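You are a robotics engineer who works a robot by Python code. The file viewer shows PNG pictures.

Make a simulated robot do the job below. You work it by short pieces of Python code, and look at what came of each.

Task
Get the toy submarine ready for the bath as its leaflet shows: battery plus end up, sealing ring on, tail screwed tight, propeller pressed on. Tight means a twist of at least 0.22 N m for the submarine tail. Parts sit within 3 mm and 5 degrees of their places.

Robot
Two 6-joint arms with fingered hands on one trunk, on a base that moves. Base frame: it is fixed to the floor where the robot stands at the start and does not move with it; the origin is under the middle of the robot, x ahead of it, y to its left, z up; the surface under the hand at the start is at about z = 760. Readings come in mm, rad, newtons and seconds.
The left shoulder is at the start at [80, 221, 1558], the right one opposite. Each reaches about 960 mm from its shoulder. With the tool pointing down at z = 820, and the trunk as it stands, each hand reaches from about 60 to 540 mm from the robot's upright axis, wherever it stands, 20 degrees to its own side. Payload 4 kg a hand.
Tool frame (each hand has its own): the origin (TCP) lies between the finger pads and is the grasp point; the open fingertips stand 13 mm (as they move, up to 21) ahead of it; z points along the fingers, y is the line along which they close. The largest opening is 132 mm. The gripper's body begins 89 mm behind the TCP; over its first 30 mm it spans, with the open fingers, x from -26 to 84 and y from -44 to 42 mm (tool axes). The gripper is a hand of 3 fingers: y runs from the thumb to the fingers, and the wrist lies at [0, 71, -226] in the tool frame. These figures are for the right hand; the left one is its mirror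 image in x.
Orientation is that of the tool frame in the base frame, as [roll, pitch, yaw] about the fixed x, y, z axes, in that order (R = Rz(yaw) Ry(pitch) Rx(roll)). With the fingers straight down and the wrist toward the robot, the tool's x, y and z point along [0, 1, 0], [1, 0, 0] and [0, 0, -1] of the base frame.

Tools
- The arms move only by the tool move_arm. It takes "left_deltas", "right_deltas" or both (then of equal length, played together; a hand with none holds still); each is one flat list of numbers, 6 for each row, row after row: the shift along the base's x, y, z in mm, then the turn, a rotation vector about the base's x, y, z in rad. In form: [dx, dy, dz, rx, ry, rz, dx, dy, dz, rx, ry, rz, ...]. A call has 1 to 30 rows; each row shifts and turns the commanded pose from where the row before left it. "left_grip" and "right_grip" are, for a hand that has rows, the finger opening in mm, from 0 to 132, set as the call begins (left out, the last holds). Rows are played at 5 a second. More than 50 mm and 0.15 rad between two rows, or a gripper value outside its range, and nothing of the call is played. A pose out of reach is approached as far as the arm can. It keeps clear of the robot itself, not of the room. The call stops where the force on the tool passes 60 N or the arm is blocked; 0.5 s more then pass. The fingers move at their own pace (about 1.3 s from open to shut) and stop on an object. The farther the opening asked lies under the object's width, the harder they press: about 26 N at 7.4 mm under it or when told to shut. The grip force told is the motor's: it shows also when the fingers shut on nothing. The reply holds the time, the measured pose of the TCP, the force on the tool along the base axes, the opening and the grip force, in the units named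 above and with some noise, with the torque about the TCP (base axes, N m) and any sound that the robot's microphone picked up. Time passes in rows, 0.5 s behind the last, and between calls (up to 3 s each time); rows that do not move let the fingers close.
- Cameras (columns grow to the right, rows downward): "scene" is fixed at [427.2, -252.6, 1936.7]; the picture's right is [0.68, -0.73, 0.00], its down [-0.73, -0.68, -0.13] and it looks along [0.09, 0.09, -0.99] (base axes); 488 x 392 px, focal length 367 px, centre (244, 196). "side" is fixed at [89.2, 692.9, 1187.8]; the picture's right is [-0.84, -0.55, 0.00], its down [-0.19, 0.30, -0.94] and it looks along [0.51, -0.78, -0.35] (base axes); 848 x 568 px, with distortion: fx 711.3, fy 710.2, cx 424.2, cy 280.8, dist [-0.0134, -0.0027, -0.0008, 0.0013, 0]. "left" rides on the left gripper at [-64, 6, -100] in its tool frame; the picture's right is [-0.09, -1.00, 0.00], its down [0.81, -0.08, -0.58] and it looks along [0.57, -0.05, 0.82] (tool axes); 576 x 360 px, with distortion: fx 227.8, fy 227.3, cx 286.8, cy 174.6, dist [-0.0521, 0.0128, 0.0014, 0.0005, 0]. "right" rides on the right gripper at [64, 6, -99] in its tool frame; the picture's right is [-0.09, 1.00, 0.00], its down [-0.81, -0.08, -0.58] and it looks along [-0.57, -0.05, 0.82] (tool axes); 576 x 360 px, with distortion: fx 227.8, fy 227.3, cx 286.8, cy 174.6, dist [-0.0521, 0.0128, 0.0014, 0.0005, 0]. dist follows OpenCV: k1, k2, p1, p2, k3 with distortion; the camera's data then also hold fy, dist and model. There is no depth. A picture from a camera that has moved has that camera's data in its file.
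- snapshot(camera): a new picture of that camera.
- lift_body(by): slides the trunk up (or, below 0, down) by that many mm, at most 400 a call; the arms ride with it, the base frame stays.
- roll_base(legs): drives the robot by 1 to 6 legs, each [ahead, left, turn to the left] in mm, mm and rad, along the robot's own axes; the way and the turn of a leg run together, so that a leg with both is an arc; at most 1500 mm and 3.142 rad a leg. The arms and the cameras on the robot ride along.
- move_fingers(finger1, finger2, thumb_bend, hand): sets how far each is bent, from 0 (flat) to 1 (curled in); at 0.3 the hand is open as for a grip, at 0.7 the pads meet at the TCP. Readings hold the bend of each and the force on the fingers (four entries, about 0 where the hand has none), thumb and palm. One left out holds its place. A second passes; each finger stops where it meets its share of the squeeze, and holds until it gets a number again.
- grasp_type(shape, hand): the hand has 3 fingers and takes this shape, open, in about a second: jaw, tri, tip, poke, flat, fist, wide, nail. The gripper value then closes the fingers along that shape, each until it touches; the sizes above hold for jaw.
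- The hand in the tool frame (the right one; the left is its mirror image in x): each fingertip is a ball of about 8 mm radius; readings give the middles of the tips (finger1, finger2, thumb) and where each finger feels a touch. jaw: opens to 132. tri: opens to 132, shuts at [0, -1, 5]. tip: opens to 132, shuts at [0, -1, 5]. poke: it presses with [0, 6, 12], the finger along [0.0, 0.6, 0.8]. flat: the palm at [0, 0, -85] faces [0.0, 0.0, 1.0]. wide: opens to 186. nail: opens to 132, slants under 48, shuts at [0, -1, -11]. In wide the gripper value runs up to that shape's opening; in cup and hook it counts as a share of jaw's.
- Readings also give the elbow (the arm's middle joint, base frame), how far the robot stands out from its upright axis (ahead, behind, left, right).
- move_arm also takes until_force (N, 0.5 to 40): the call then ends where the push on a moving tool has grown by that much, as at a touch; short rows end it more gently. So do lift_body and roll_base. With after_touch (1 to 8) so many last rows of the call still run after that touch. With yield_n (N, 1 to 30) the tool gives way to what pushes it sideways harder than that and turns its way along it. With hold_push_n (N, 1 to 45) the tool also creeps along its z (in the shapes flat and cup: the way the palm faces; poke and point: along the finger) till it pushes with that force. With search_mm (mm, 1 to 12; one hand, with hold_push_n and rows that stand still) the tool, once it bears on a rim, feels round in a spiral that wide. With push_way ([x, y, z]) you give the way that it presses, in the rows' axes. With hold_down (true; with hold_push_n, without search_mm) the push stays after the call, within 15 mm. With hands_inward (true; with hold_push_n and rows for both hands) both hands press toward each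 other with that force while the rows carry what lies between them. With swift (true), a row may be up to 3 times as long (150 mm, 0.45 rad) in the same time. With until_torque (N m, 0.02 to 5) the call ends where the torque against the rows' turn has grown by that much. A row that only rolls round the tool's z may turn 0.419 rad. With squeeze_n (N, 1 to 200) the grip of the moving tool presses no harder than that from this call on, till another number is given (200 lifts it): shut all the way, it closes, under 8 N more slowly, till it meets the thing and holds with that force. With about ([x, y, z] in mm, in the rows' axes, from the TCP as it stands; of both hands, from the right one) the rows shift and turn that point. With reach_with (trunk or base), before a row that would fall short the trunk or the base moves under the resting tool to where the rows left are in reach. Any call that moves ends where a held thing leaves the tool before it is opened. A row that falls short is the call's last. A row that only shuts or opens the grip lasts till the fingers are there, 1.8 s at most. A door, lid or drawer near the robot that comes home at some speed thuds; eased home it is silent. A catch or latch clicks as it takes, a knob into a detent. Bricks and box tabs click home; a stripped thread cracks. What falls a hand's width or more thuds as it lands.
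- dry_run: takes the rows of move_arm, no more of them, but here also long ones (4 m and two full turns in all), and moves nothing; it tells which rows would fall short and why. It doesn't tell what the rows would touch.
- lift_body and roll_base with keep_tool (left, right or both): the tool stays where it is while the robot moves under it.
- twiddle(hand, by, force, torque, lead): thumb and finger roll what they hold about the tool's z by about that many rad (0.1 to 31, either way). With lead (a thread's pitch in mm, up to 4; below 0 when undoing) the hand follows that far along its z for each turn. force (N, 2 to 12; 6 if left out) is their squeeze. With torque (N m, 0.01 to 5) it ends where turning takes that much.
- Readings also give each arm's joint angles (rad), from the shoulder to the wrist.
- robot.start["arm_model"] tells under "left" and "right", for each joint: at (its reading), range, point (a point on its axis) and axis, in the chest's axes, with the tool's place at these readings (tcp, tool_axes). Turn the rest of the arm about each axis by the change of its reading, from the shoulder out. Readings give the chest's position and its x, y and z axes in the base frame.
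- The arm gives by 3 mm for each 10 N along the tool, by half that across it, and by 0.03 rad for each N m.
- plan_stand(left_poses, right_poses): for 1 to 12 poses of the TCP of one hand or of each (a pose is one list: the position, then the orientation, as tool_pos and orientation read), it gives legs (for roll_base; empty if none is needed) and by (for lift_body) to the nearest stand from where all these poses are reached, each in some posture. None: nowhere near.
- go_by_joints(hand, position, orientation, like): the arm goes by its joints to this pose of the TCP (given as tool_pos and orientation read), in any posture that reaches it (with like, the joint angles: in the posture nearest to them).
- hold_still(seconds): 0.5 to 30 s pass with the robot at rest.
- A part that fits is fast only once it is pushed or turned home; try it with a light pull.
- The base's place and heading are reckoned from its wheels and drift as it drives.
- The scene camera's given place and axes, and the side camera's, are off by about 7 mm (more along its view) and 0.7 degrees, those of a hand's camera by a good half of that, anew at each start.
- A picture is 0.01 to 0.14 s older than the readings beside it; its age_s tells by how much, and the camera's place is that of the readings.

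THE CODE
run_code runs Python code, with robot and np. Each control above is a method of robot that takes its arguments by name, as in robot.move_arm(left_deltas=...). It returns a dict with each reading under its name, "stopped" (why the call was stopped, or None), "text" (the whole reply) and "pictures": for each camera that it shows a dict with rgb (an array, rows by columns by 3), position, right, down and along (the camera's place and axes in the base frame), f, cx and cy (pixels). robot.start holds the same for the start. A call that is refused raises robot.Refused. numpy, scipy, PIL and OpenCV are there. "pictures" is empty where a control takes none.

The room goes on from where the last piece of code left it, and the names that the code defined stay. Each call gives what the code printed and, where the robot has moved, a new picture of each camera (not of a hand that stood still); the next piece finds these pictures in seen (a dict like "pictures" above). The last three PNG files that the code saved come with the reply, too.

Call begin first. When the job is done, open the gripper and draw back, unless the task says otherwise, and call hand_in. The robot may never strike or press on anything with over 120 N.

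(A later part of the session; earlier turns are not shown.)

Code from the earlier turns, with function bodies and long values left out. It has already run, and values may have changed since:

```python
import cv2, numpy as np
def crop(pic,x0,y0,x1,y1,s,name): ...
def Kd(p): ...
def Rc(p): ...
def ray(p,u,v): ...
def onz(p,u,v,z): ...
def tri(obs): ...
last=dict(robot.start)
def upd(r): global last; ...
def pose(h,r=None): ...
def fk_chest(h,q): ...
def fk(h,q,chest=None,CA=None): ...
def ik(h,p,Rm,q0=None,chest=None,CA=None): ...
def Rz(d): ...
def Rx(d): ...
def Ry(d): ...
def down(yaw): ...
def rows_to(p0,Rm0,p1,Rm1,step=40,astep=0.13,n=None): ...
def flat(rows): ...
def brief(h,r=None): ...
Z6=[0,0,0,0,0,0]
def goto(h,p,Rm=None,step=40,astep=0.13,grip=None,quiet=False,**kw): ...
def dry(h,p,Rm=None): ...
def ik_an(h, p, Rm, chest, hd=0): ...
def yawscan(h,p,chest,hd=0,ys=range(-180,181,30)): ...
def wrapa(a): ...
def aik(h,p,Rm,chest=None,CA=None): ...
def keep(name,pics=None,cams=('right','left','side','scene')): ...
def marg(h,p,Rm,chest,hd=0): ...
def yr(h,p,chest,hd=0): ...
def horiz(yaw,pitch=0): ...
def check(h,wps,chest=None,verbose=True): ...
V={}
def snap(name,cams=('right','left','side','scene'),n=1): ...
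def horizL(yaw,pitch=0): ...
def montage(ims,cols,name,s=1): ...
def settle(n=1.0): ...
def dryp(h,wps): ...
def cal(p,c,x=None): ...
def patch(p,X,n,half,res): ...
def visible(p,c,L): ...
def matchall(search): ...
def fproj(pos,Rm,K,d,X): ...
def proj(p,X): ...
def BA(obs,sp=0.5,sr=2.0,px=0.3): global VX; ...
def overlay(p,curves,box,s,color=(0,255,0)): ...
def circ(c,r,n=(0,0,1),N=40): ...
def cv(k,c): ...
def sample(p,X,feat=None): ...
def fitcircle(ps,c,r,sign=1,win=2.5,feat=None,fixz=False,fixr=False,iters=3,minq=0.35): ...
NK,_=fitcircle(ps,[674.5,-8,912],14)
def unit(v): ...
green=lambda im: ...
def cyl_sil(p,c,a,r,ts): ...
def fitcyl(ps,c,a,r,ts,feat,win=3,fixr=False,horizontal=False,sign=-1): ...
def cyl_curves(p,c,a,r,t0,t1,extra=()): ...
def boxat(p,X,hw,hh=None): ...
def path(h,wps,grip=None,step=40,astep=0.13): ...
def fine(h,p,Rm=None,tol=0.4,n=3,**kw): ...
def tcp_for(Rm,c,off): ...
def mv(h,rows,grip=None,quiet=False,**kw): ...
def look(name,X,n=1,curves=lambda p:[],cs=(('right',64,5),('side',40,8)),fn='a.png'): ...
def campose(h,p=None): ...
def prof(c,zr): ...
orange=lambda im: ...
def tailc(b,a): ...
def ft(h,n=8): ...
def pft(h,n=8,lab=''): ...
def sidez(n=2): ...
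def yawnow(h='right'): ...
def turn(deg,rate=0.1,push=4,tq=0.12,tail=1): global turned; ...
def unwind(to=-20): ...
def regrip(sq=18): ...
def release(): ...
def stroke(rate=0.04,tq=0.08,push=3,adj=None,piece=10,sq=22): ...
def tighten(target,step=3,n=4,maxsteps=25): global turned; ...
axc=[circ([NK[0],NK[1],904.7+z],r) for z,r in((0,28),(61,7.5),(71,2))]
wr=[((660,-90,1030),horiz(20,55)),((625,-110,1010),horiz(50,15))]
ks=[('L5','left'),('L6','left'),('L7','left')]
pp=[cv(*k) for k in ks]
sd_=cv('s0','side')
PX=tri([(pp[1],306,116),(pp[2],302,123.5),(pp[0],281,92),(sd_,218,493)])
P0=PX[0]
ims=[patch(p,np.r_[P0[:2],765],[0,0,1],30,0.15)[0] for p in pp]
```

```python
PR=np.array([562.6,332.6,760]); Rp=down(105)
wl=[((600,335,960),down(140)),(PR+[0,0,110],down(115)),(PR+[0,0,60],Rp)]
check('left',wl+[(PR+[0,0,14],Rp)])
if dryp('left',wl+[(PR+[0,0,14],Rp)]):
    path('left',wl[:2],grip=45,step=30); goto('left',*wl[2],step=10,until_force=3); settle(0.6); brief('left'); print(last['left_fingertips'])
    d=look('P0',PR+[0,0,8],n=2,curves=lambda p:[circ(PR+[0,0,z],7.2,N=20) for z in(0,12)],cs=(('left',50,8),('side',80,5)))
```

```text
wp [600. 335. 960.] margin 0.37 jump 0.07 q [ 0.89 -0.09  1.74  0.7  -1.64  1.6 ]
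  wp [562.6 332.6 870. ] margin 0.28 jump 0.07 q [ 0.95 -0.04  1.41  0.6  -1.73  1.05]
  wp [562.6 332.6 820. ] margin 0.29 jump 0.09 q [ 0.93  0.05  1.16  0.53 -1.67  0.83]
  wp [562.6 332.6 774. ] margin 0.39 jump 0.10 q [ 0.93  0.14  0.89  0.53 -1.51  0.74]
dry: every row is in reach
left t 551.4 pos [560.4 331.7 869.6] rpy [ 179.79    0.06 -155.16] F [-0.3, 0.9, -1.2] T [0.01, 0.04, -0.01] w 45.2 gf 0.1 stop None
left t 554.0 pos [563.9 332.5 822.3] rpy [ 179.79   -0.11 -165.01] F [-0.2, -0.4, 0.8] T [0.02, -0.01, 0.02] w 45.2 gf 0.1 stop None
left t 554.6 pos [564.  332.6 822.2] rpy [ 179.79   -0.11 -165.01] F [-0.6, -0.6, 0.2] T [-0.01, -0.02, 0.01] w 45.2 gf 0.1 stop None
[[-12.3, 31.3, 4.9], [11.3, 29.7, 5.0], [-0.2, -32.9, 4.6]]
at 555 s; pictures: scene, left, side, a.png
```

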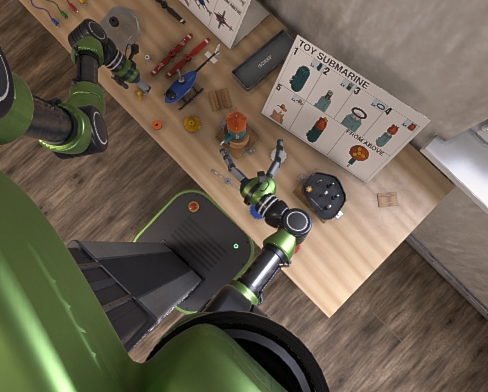

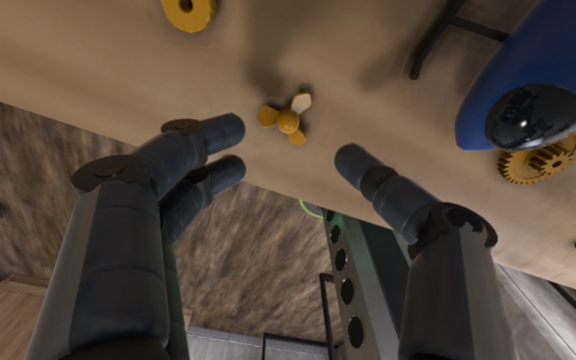

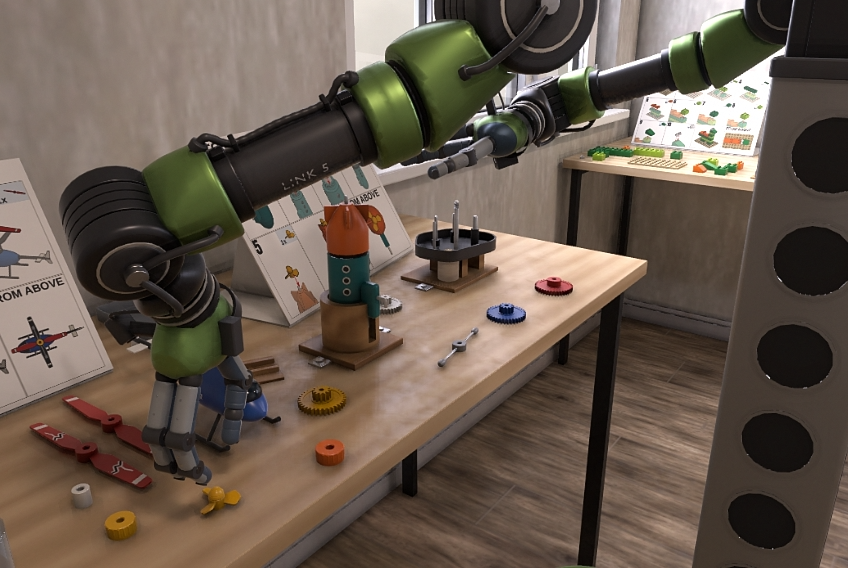

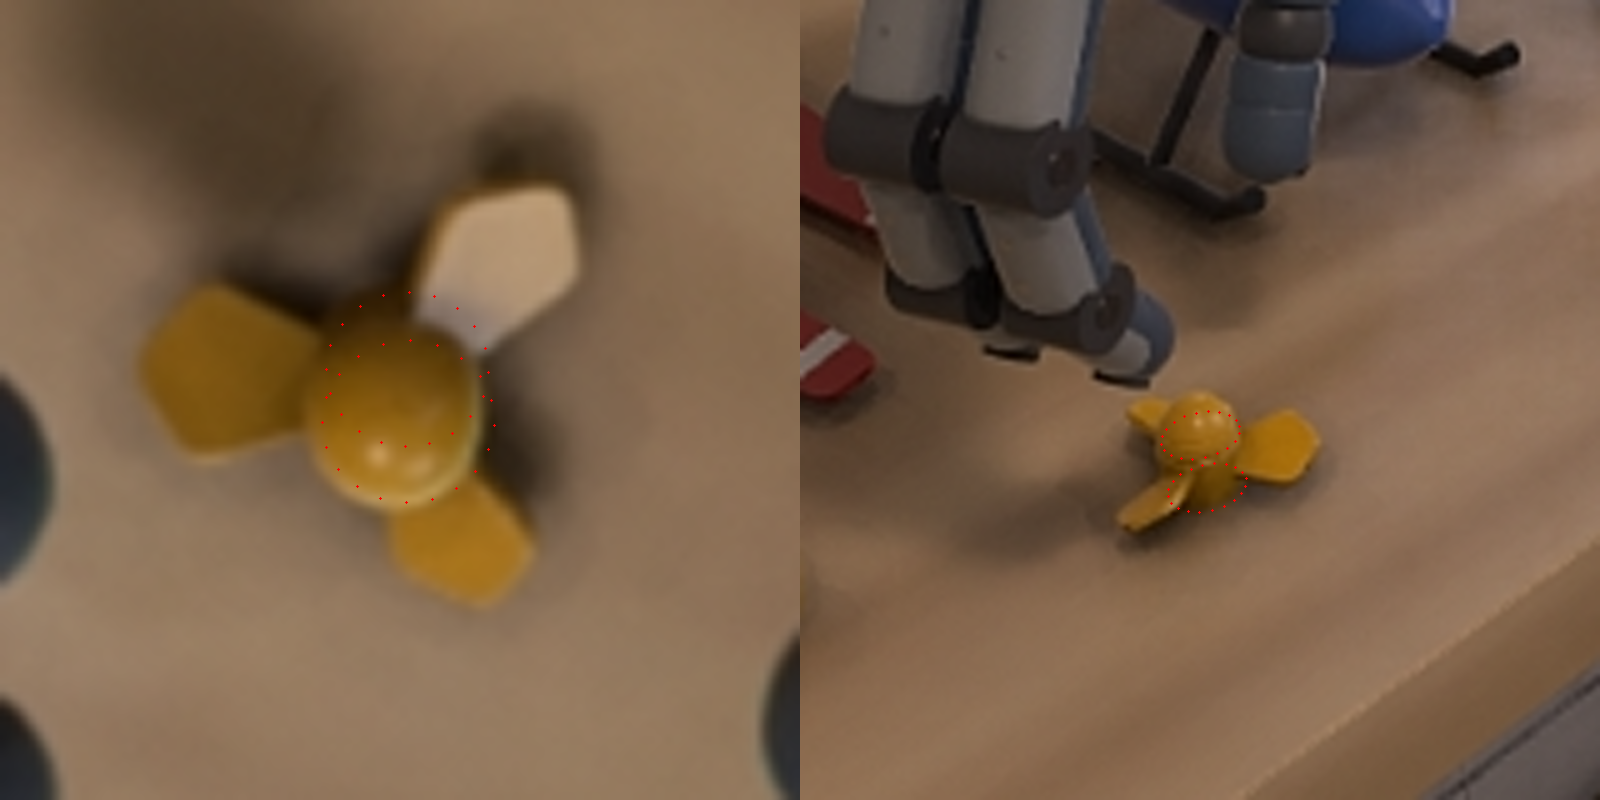

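```python
p=cal(V['P0']['left'],'left'); tp,tR=campose('left',V['P0']['left']); b=boxat(p,PR+[0,0,8],50)
Xh=onz(p,b[0]+395/8-.44,b[1]+421/8-.44,772); print(Xh,tR.T@(Xh-tp))
Rp=down(109); ph=np.array([0,3.6,0])
tgt=np.r_[Xh[:2],797]-Rp@ph; dl=tgt-tp; print(dl)
mv('left',[[dl[0]/3,dl[1]/3,dl[2]/3,0,0,np.radians(4)/3]]*3+[Z6]*3,grip=13,until_force=3); settle(0.8); print(last['left_fingertips'],last['left_width'])
tp,tR=campose('left'); c0=tp+tR@ph; print(c0)
d=look('P1',PR+[0,0,14],n=2,curves=lambda p:[circ([c0[0],c0[1],z],7.2,N=20) for z in(760,772)],cs=(('left',50,8),('side',50,8)))
```

```text
[562.41 333.7  772.  ] [ 0.88 -0.56 49.28]
[  0.31  -3.97 -24.28]
left t 556.3 pos [563.1 330.  798.1] rpy [ 179.91   -0.52 -160.71] F [-0.7, 0.6, -0.4] T [0.01, 0.0, 0.03] w 13.8 gf 0.0 stop None
[[-11.9, 14.2, 4.3], [11.9, 15.7, 5.3], [0.2, -16.1, 4.2]] 13.8
[561.97 333.17 797.34]
at 557 s; pictures: scene, left, side, a.png
```

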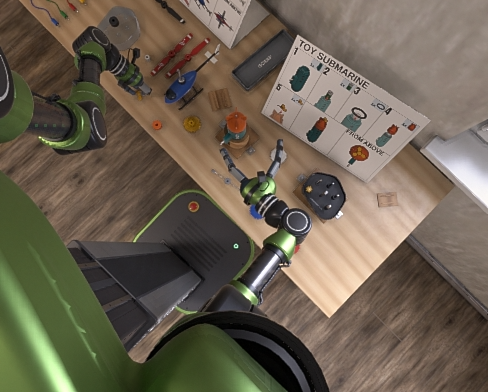

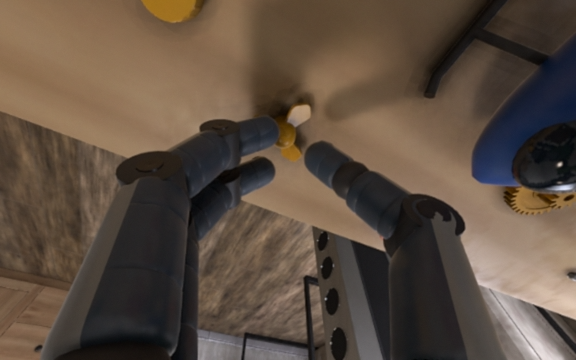

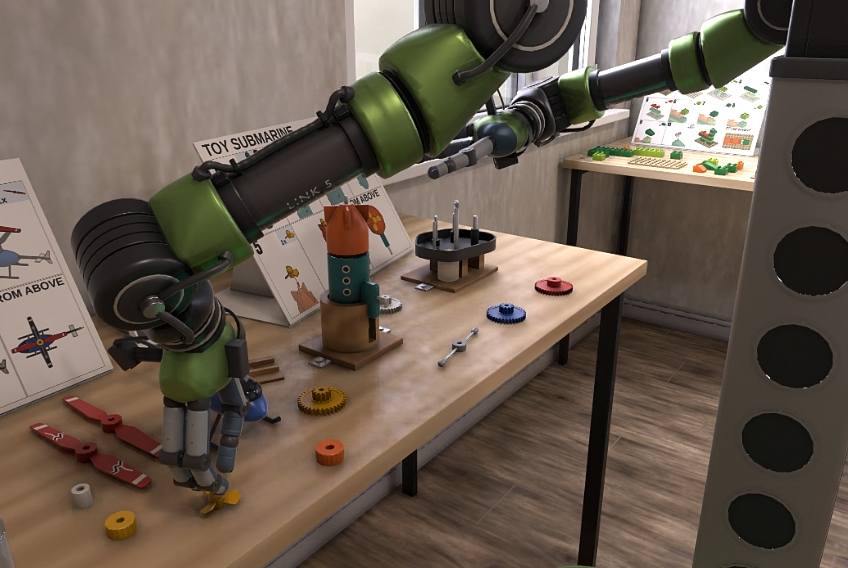

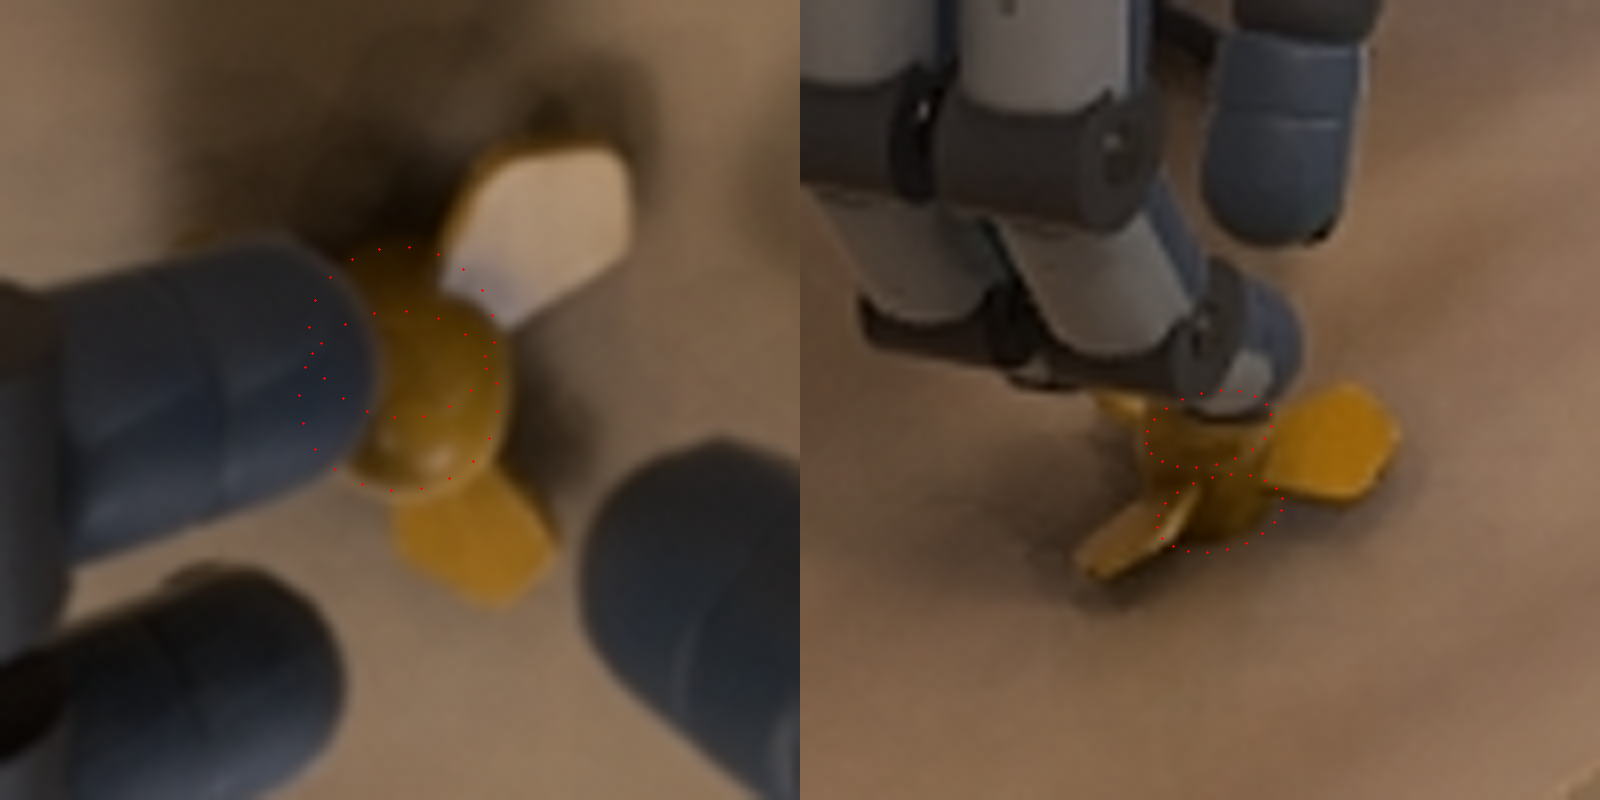

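```python
mv('left',[[0.1,-0.3,0,0,0,0]]+[Z6]*3,grip=10,quiet=True); print(last['left_fingertips'])
r=mv('left',[[0,0,-2,0,0,0]]*10,until_force=1.5); settle(0.8); print(last['left_fingertips'],last['left_finger forces'],last['left_mean force'],last.get('left_touch'))
tp,tR=campose('left'); c0=tp+tR@ph; print(c0)
d=look('P2',PR+[0,0,14],n=2,curves=lambda p:[circ([c0[0],c0[1],z],7.2,N=20) for z in(761,773)],cs=(('left',50,8),('side',50,8)))
```

```text
[[-11.9, 9.8, 4.4], [12.4, 10.8, 3.9], [-0.2, -11.2, 1.6]]
left t 560.6 pos [562.9 328.1 777.8] rpy [ 179.91   -0.52 -160.71] F [-1.2, -0.4, 0.8] T [-0.03, 0.04, 0.02] w 11.1 gf 0.0 stop None
[[-12.2, 13.4, 5.7], [11.9, 12.7, 4.9], [-0.4, -14.1, 4.5]] [0.1, 0.3, 0.0, 0.0, 0.1, 0.1] [0.07, 0.14, 0.24] None
[562.96 333.39 778.24]
at 562 s; pictures: scene, left, side, a.png
```

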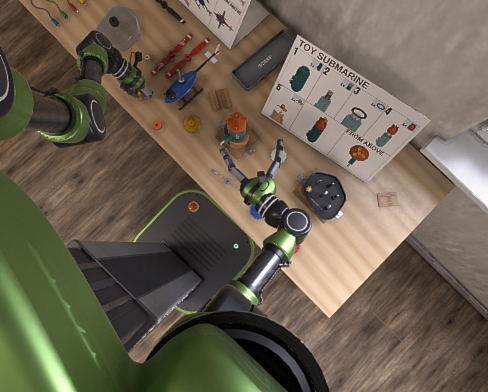

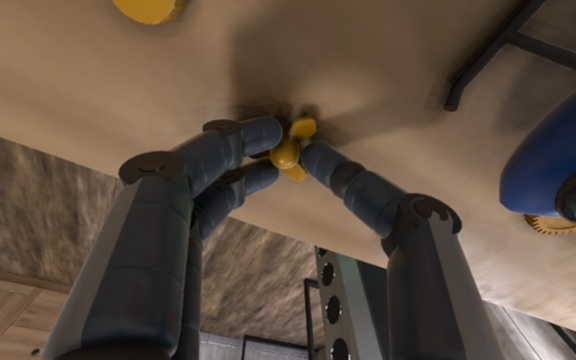

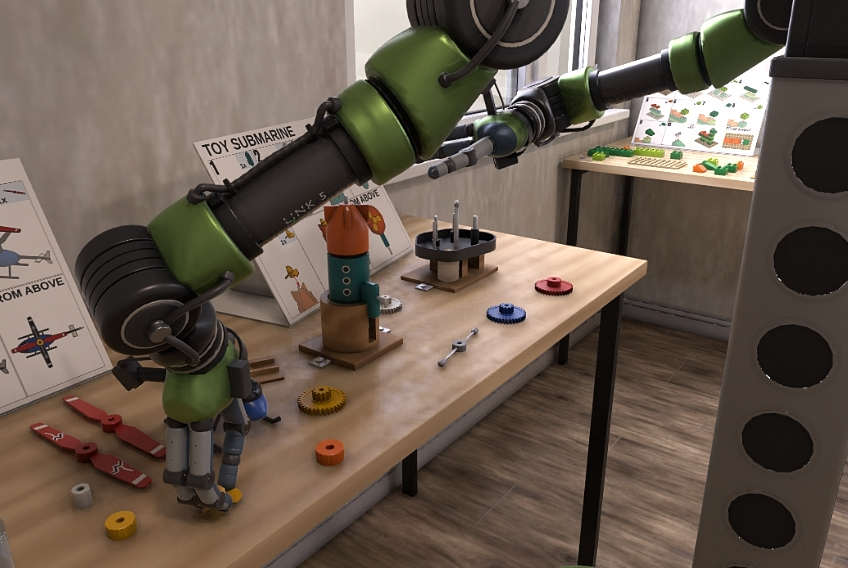

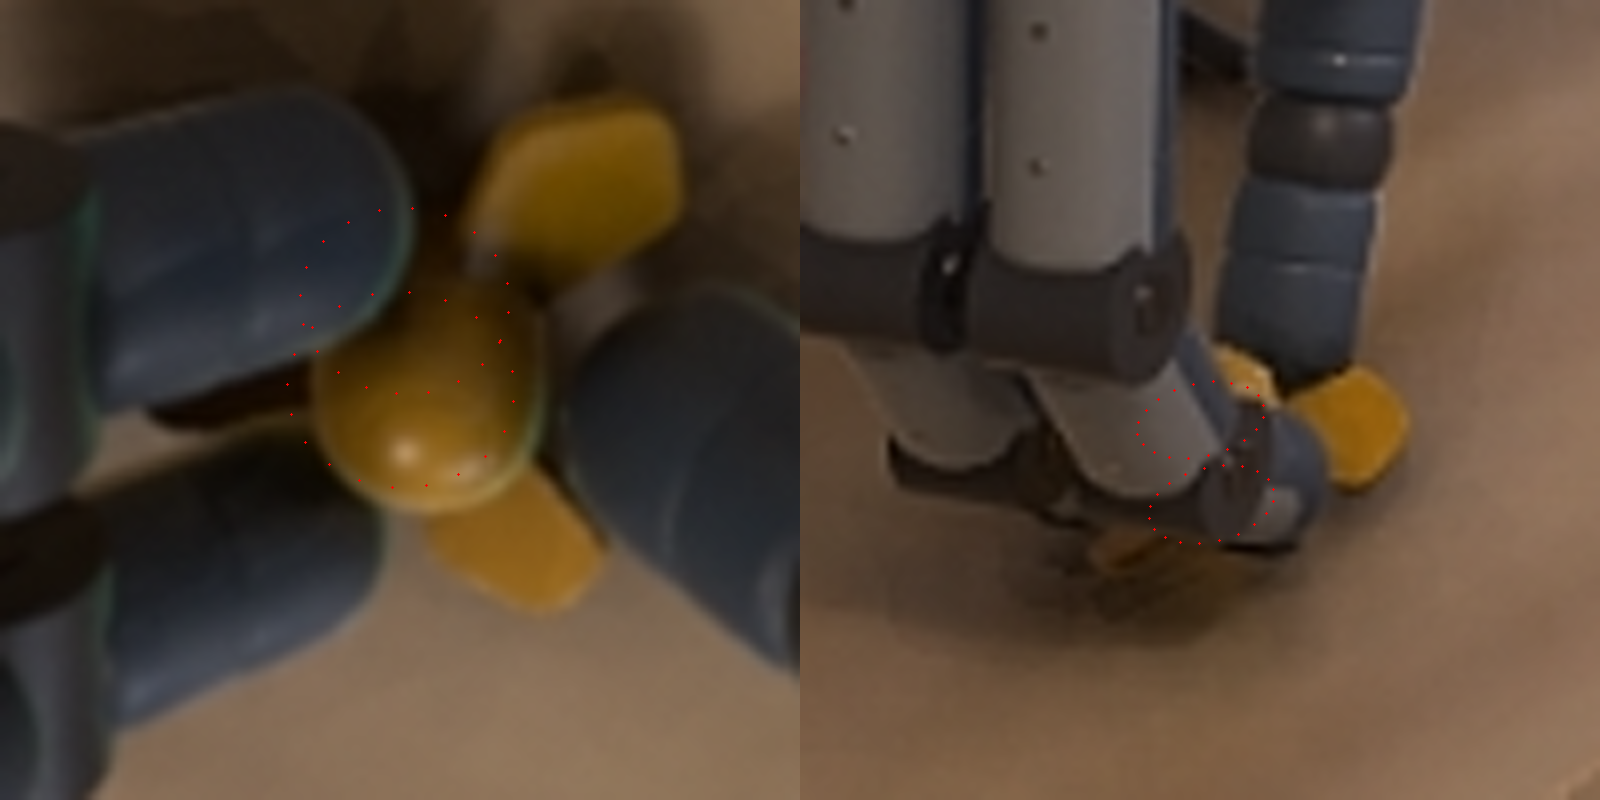

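```python
mv('left',[[0,0,0.8,0,0,0]]*2,quiet=True); settle(0.8); print(last['left_finger forces'])
snap('P3',n=2)
ims=[V[k]['side']['rgb'][470:525,185:255] for k in['P1','P2','P3']]
montage(ims,3,'a.png',8)
ims=[V[k]['left']['rgb'][105:195,245:335] for k in['P2','P3']]
montage(ims,2,'b.png',8)
```

```text
[0.0, 0.0, 0.0, 0.0, 0.1, 0.0]
at 563 s; pictures: scene, side, a.png, b.png
```

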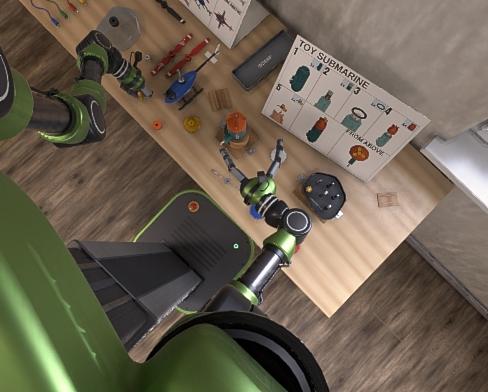

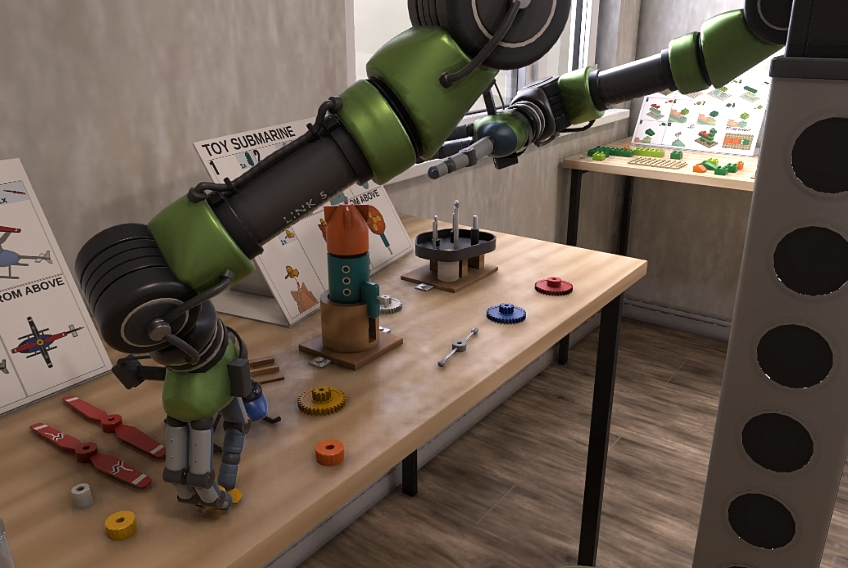

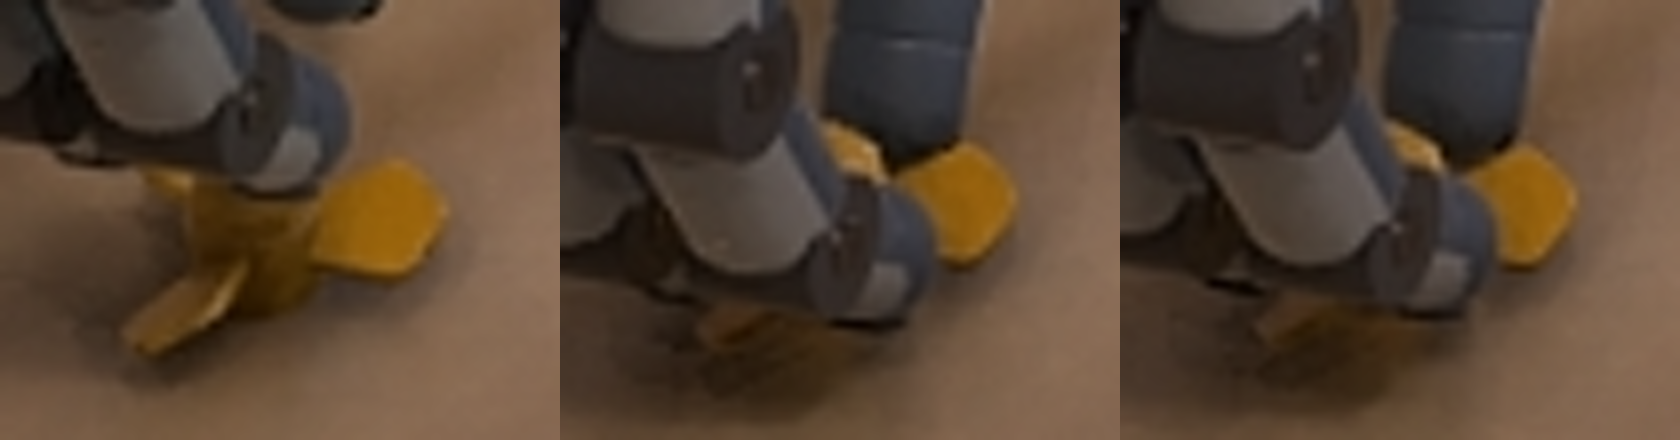

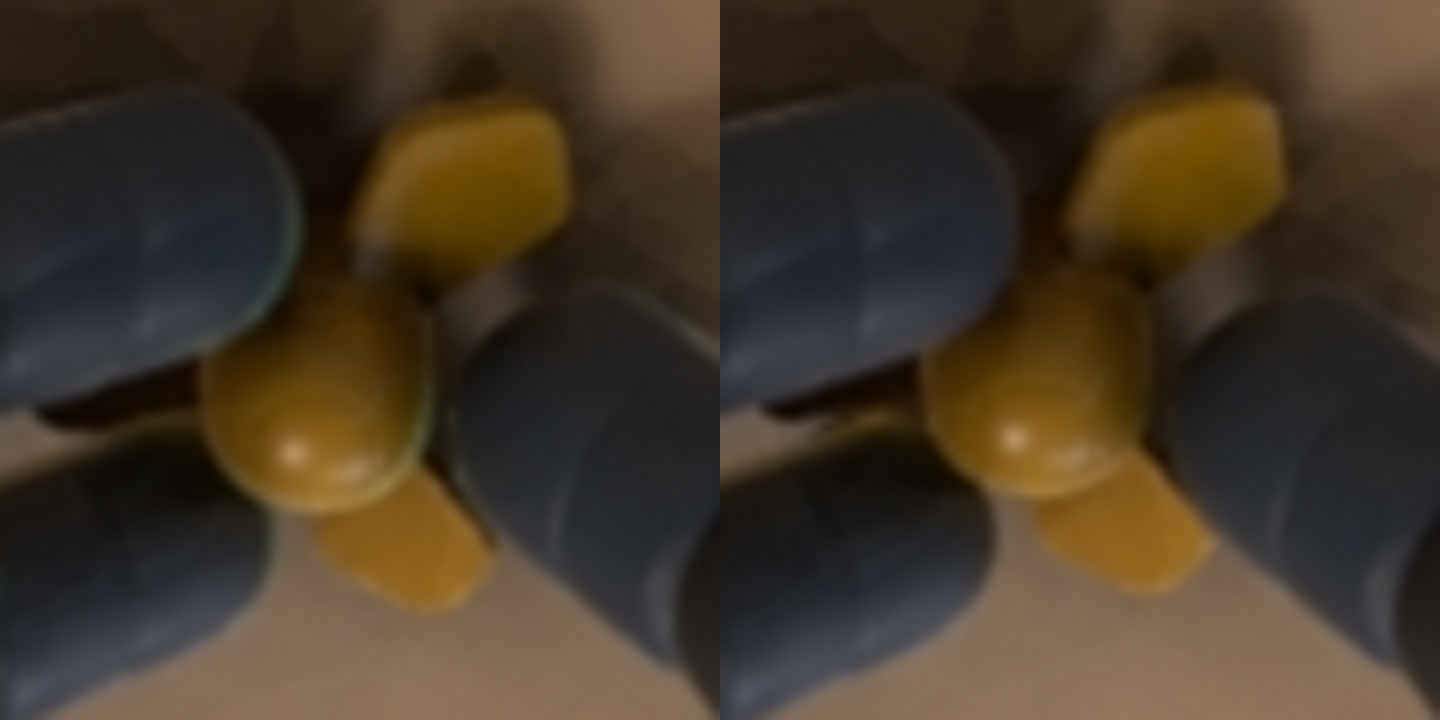

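```python
p=cal(V['P3']['left'],'left'); tp,tR=campose('left',V['P3']['left'])
o,rr=ray(p,284.06,151.8); o_t=tR.T@(o-tp); r_t=tR.T@rr
Xt=o_t+r_t*((6.5-o_t[2])/r_t[2]); print('hub in tool',Xt,tp)
dl=tR@np.array([Xt[0]*0.7,Xt[1]-3.6,0]); print(dl)
mv('left',[[dl[0]/2,dl[1]/2,0,0,0,0]]*2+[[0,0,-0.6,0,0,0]],quiet=True); settle(0.5); print(last['left_finger forces'])
snap('P4',n=1)
r=mv('left',[Z6]*6,grip=0,squeeze_n=7); print(r['left_fingertips'],r['left_finger forces'],r.get('left_touch'),r['left_mean force'])
snap('P5',n=2)
montage([V[k]['left']['rgb'][105:195,245:335] for k in['P4','P5']],2,'b.png',8)
montage([V[k]['side']['rgb'][470:525,185:255] for k in['P4','P5']],2,'a.png',8)
```

```text
hub in tool [-0.54  1.88  6.5 ] [563.51 329.71 779.17]
[ 0.92 -1.5  -0.01]
[0.1, 0.0, 0.0, 0.0, 0.0, 0.0]
left t 565.9 pos [563.7 328.3 777.7] rpy [ 179.91   -0.52 -160.71] F [-1.4, 0.0, 0.1] T [0.0, -0.02, 0.0] w 7.1 gf 6.8 stop None
[[-11.4, 11.1, 5.1], [12.1, 9.8, 4.6], [1.0, -11.5, 3.0]] [2.9, 2.1, 0.1, 0.0, 5.3, 0.0] [[-7.2, 6.7, 5.3], [6.7, 7.1, 4.9], [-1.4, -4.5, 3.8]] [0.0, -0.15, 0.29]
at 566 s; pictures: scene, left, side, b.png, a.png
```

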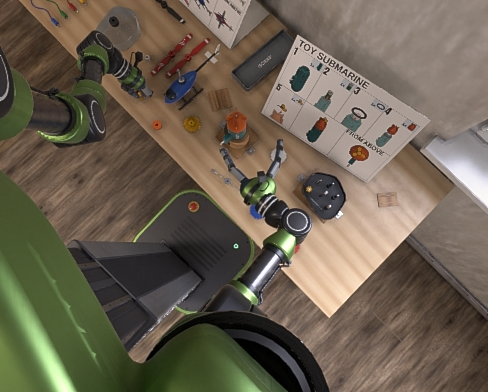

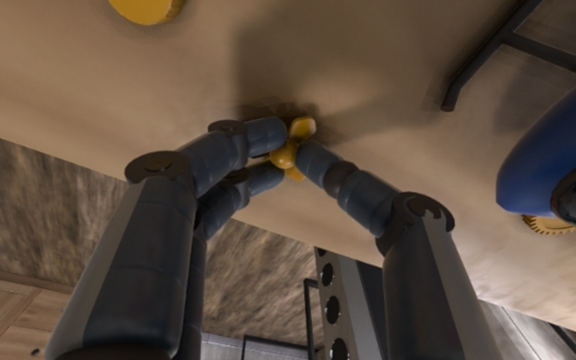

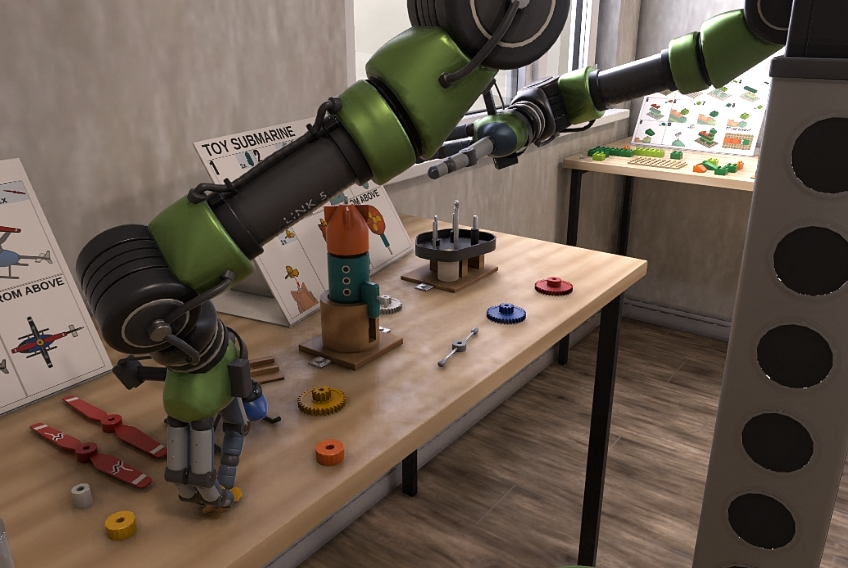

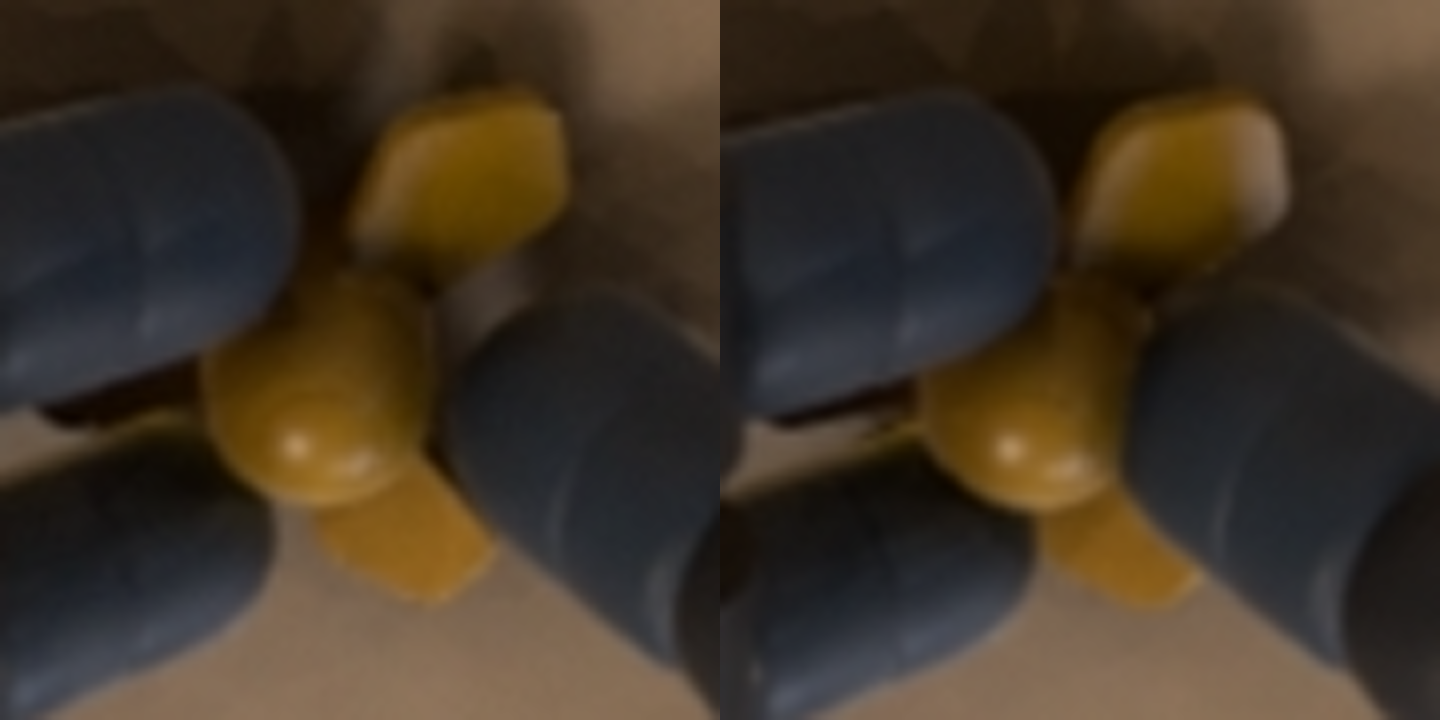

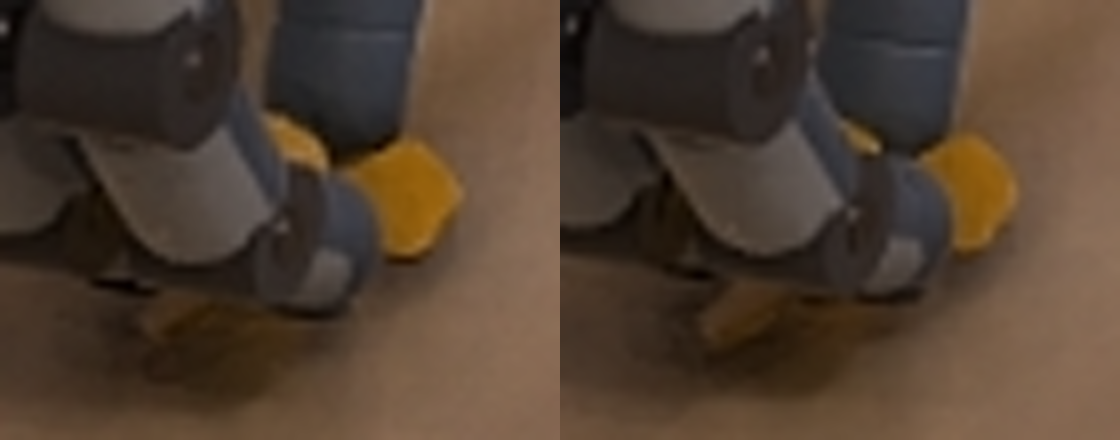

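```python
r=mv('left',[[0,0,3,0,0,0]]*3+[[0,0,8,0,0,0]]*4); settle(0.6); print(last['left_fingertips'],last['left_finger forces'],last.get('left_touch'))
snap('P6',n=2); tp,tR=campose('left')
p=cal(V['P6']['side'],'side'); 
montage([cv2.resize(V['P6']['left']['rgb'][105:195,245:335],None,fx=8,fy=8,interpolation=cv2.INTER_CUBIC),overlay(p,[],boxat(p,tp-[0,0,8],45),8)],2,'a.png')
```

```text
left t 567.9 pos [564.  329.5 819.3] rpy [ 179.91   -0.52 -160.71] F [-0.2, -0.1, -0.3] T [-0.01, 0.04, 0.01] w 7.1 gf 7.2 stop None
[[-11.4, 11.1, 5.1], [12.1, 9.8, 4.6], [1.0, -11.5, 3.0]] [3.0, 2.1, 0.0, 0.1, 5.3, 0.0] [[-6.4, 6.9, 5.0], [5.7, 6.7, 5.1], [-1.2, -3.2, 4.5]]
at 568 s; pictures: scene, left, side, a.png
```

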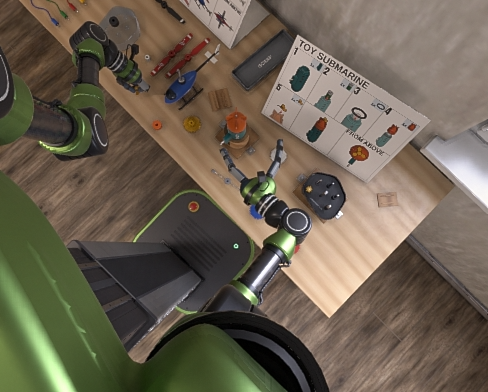

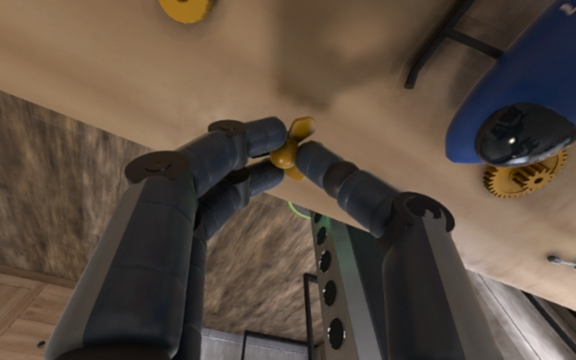

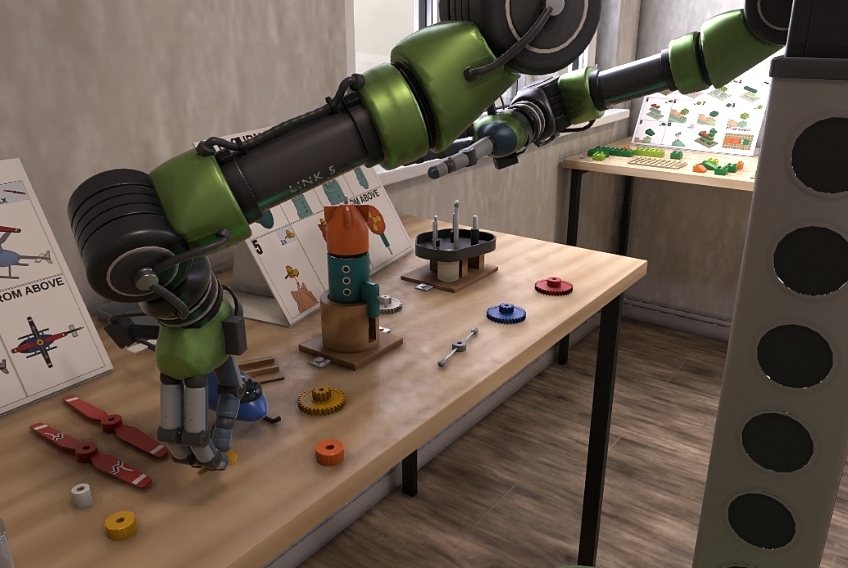

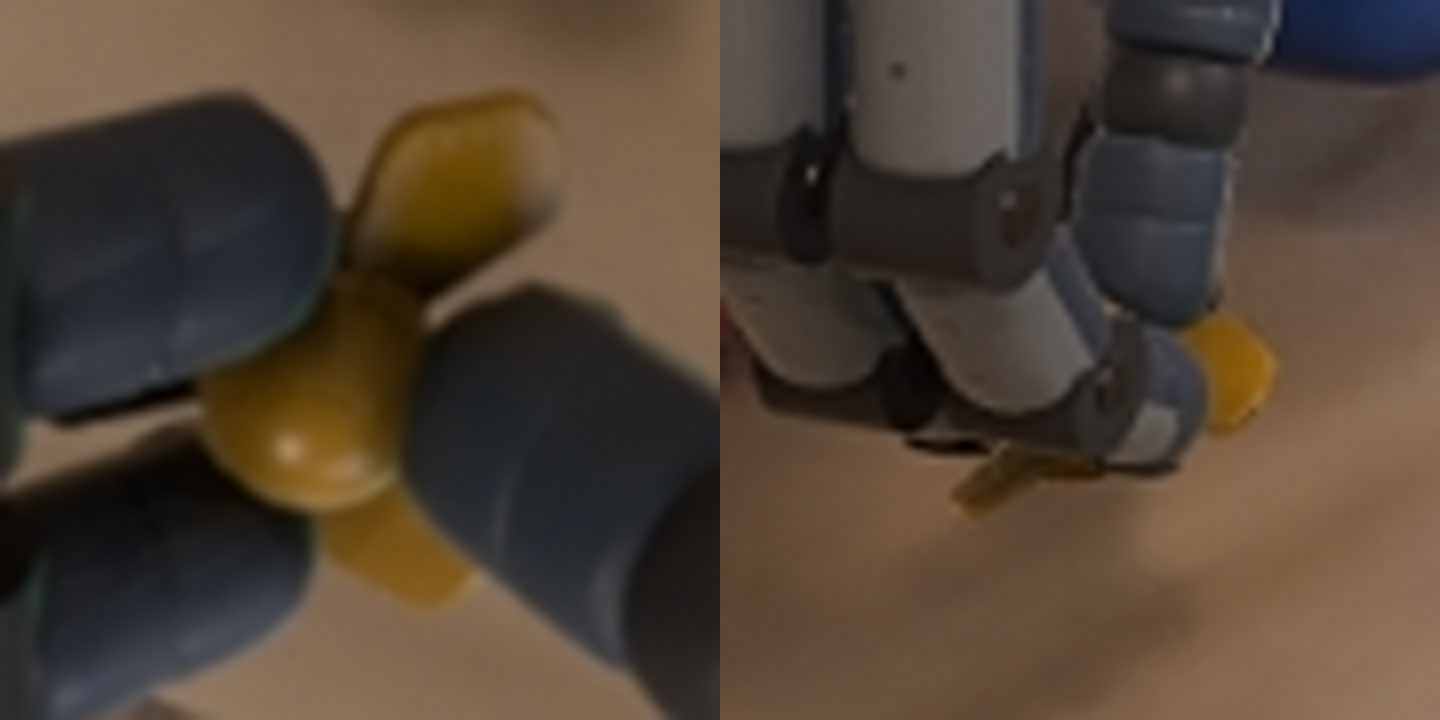

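```python
path('left',[((570,332,900),down(112)),((600,325,990),down(128))],step=25,astep=0.08)
r=upd(robot.lift_body(by=-70)); print(r['chest position'],r['stopped']); brief('left'); brief('right')
hd=55; u=np.array([np.cos(np.radians(hd)),np.sin(np.radians(hd)),0])
obsR=(np.r_[NK[:2],952]-62*u,horiz(hd,-14))
wr=[(np.r_[NK[:2],955]-110*u,horiz(hd,-5)),obsR]
check('right',wr); dryp('right',wr)
Rq=down(109)
wl=[((620,320,1020),down(140)),((680,150,1035),down(125)),((676,-10,1035),Rq)]
check('left',wl+[((676,-10,980),Rq)]); dryp('left',wl+[((676,-10,980),Rq)])
```

```text
left t 571.0 pos [600.3 326.  989.8] rpy [ 179.85    0.   -142.04] F [-0.3, 0.2, 0.7] T [0.01, 0.0, -0.02] w 7.0 gf 7.0 stop None
[252.9, -110.6, 1507.6] None
left t 572.3 pos [600.1 324.2 920.1] rpy [ 179.85    0.11 -142.04] F [0.2, 0.0, -0.3] T [0.01, -0.01, 0.01] w 7.0 gf 7.1 stop None
right t 572.3 pos [ 625.5 -108.2  941.8] rpy [-178.42  -74.94   48.47] F [-0.1, -0.3, 0.6] T [0.0, 0.03, 0.0] w 131.0 gf 0.1 stop None
  wp [612.28 -97.95 955.  ] margin 0.36 jump 0.06 q [-0.04 -0.28  1.33  1.61 -1.64 -0.57]
  wp [639.81 -58.63 952.  ] margin 0.39 jump 0.11 q [-0.21 -0.11  1.04  1.79 -1.59 -0.8 ]
dry: every row is in reach
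  wp [ 620.  320. 1020.] margin 0.13 jump 0.07 q [ 0.82 -0.04  2.05  0.74 -1.88  1.91]
  wp [ 680.  150. 1035.] margin 0.14 jump 0.04 q [ 0.3  -0.08  2.15  0.67 -1.77  2.12]
  wp [ 676.  -10. 1035.] margin 0.25 jump 0.05 q [-0.16 -0.07  2.14  0.6  -1.67  2.25]
  wp [676. -10. 980.] margin 0.39 jump 0.05 q [-0.16 -0.12  2.02  0.6  -1.53  2.15]
dry: every row is in reach
at 572 s; pictures: scene, right, left, side
```

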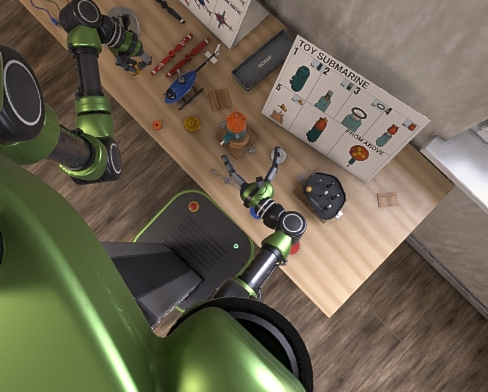

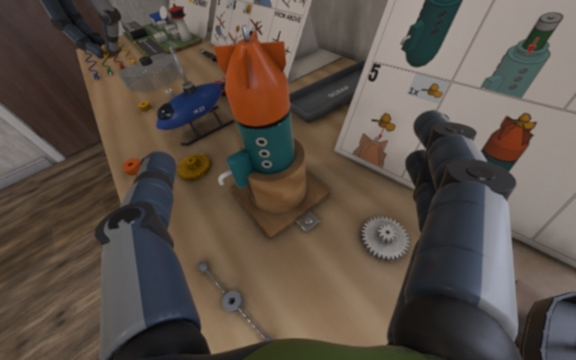

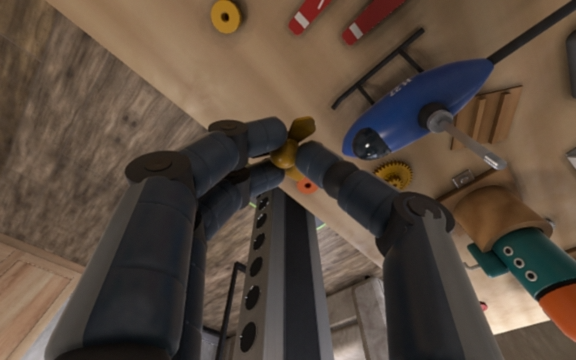

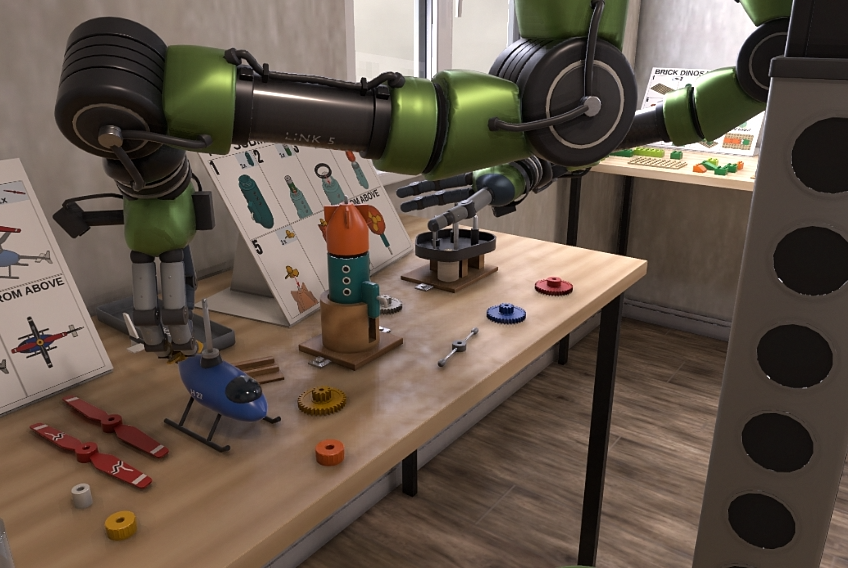

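```python
path('right',wr,step=15,astep=0.08)
path('left',wl,step=25,astep=0.08)
tp,tR=campose('left'); mv('left',[list((np.array([676.3,-10,1010])-tp)/4)+[0,0,0]]*4,until_force=2); settle(0.8)
SH=np.array([NK[0],NK[1],977.])
d=look('Q0',SH+[0,0,8],n=3,cs=(('right',40,10),('side',40,10),('left',50,8)))
print(campose('left')[0],pose('left')[0])
```

```text
right t 575.2 pos [640.9 -56.7 951.8] rpy [   0.69  -75.86 -125.76] F [-0.4, 0.0, -0.4] T [-0.01, -0.04, -0.01] w 131.0 gf 0.0 stop None
left t 580.9 pos [ 676.2   -9.7 1034.5] rpy [ 179.79    0.   -161.  ] F [0.1, 0.2, -0.3] T [-0.02, -0.03, 0.01] w 7.1 gf 7.3 stop None
left t 582.4 pos [ 675.9   -9.6 1009.1] rpy [-179.97    0.11 -160.94] F [-0.4, -0.4, -0.2] T [0.02, 0.01, 0.01] w 7.1 gf 6.8 stop None
[ 676.41   -8.77 1009.35] [ 675.9   -9.7 1009.1]
at 583 s; pictures: scene, right, left, side
```

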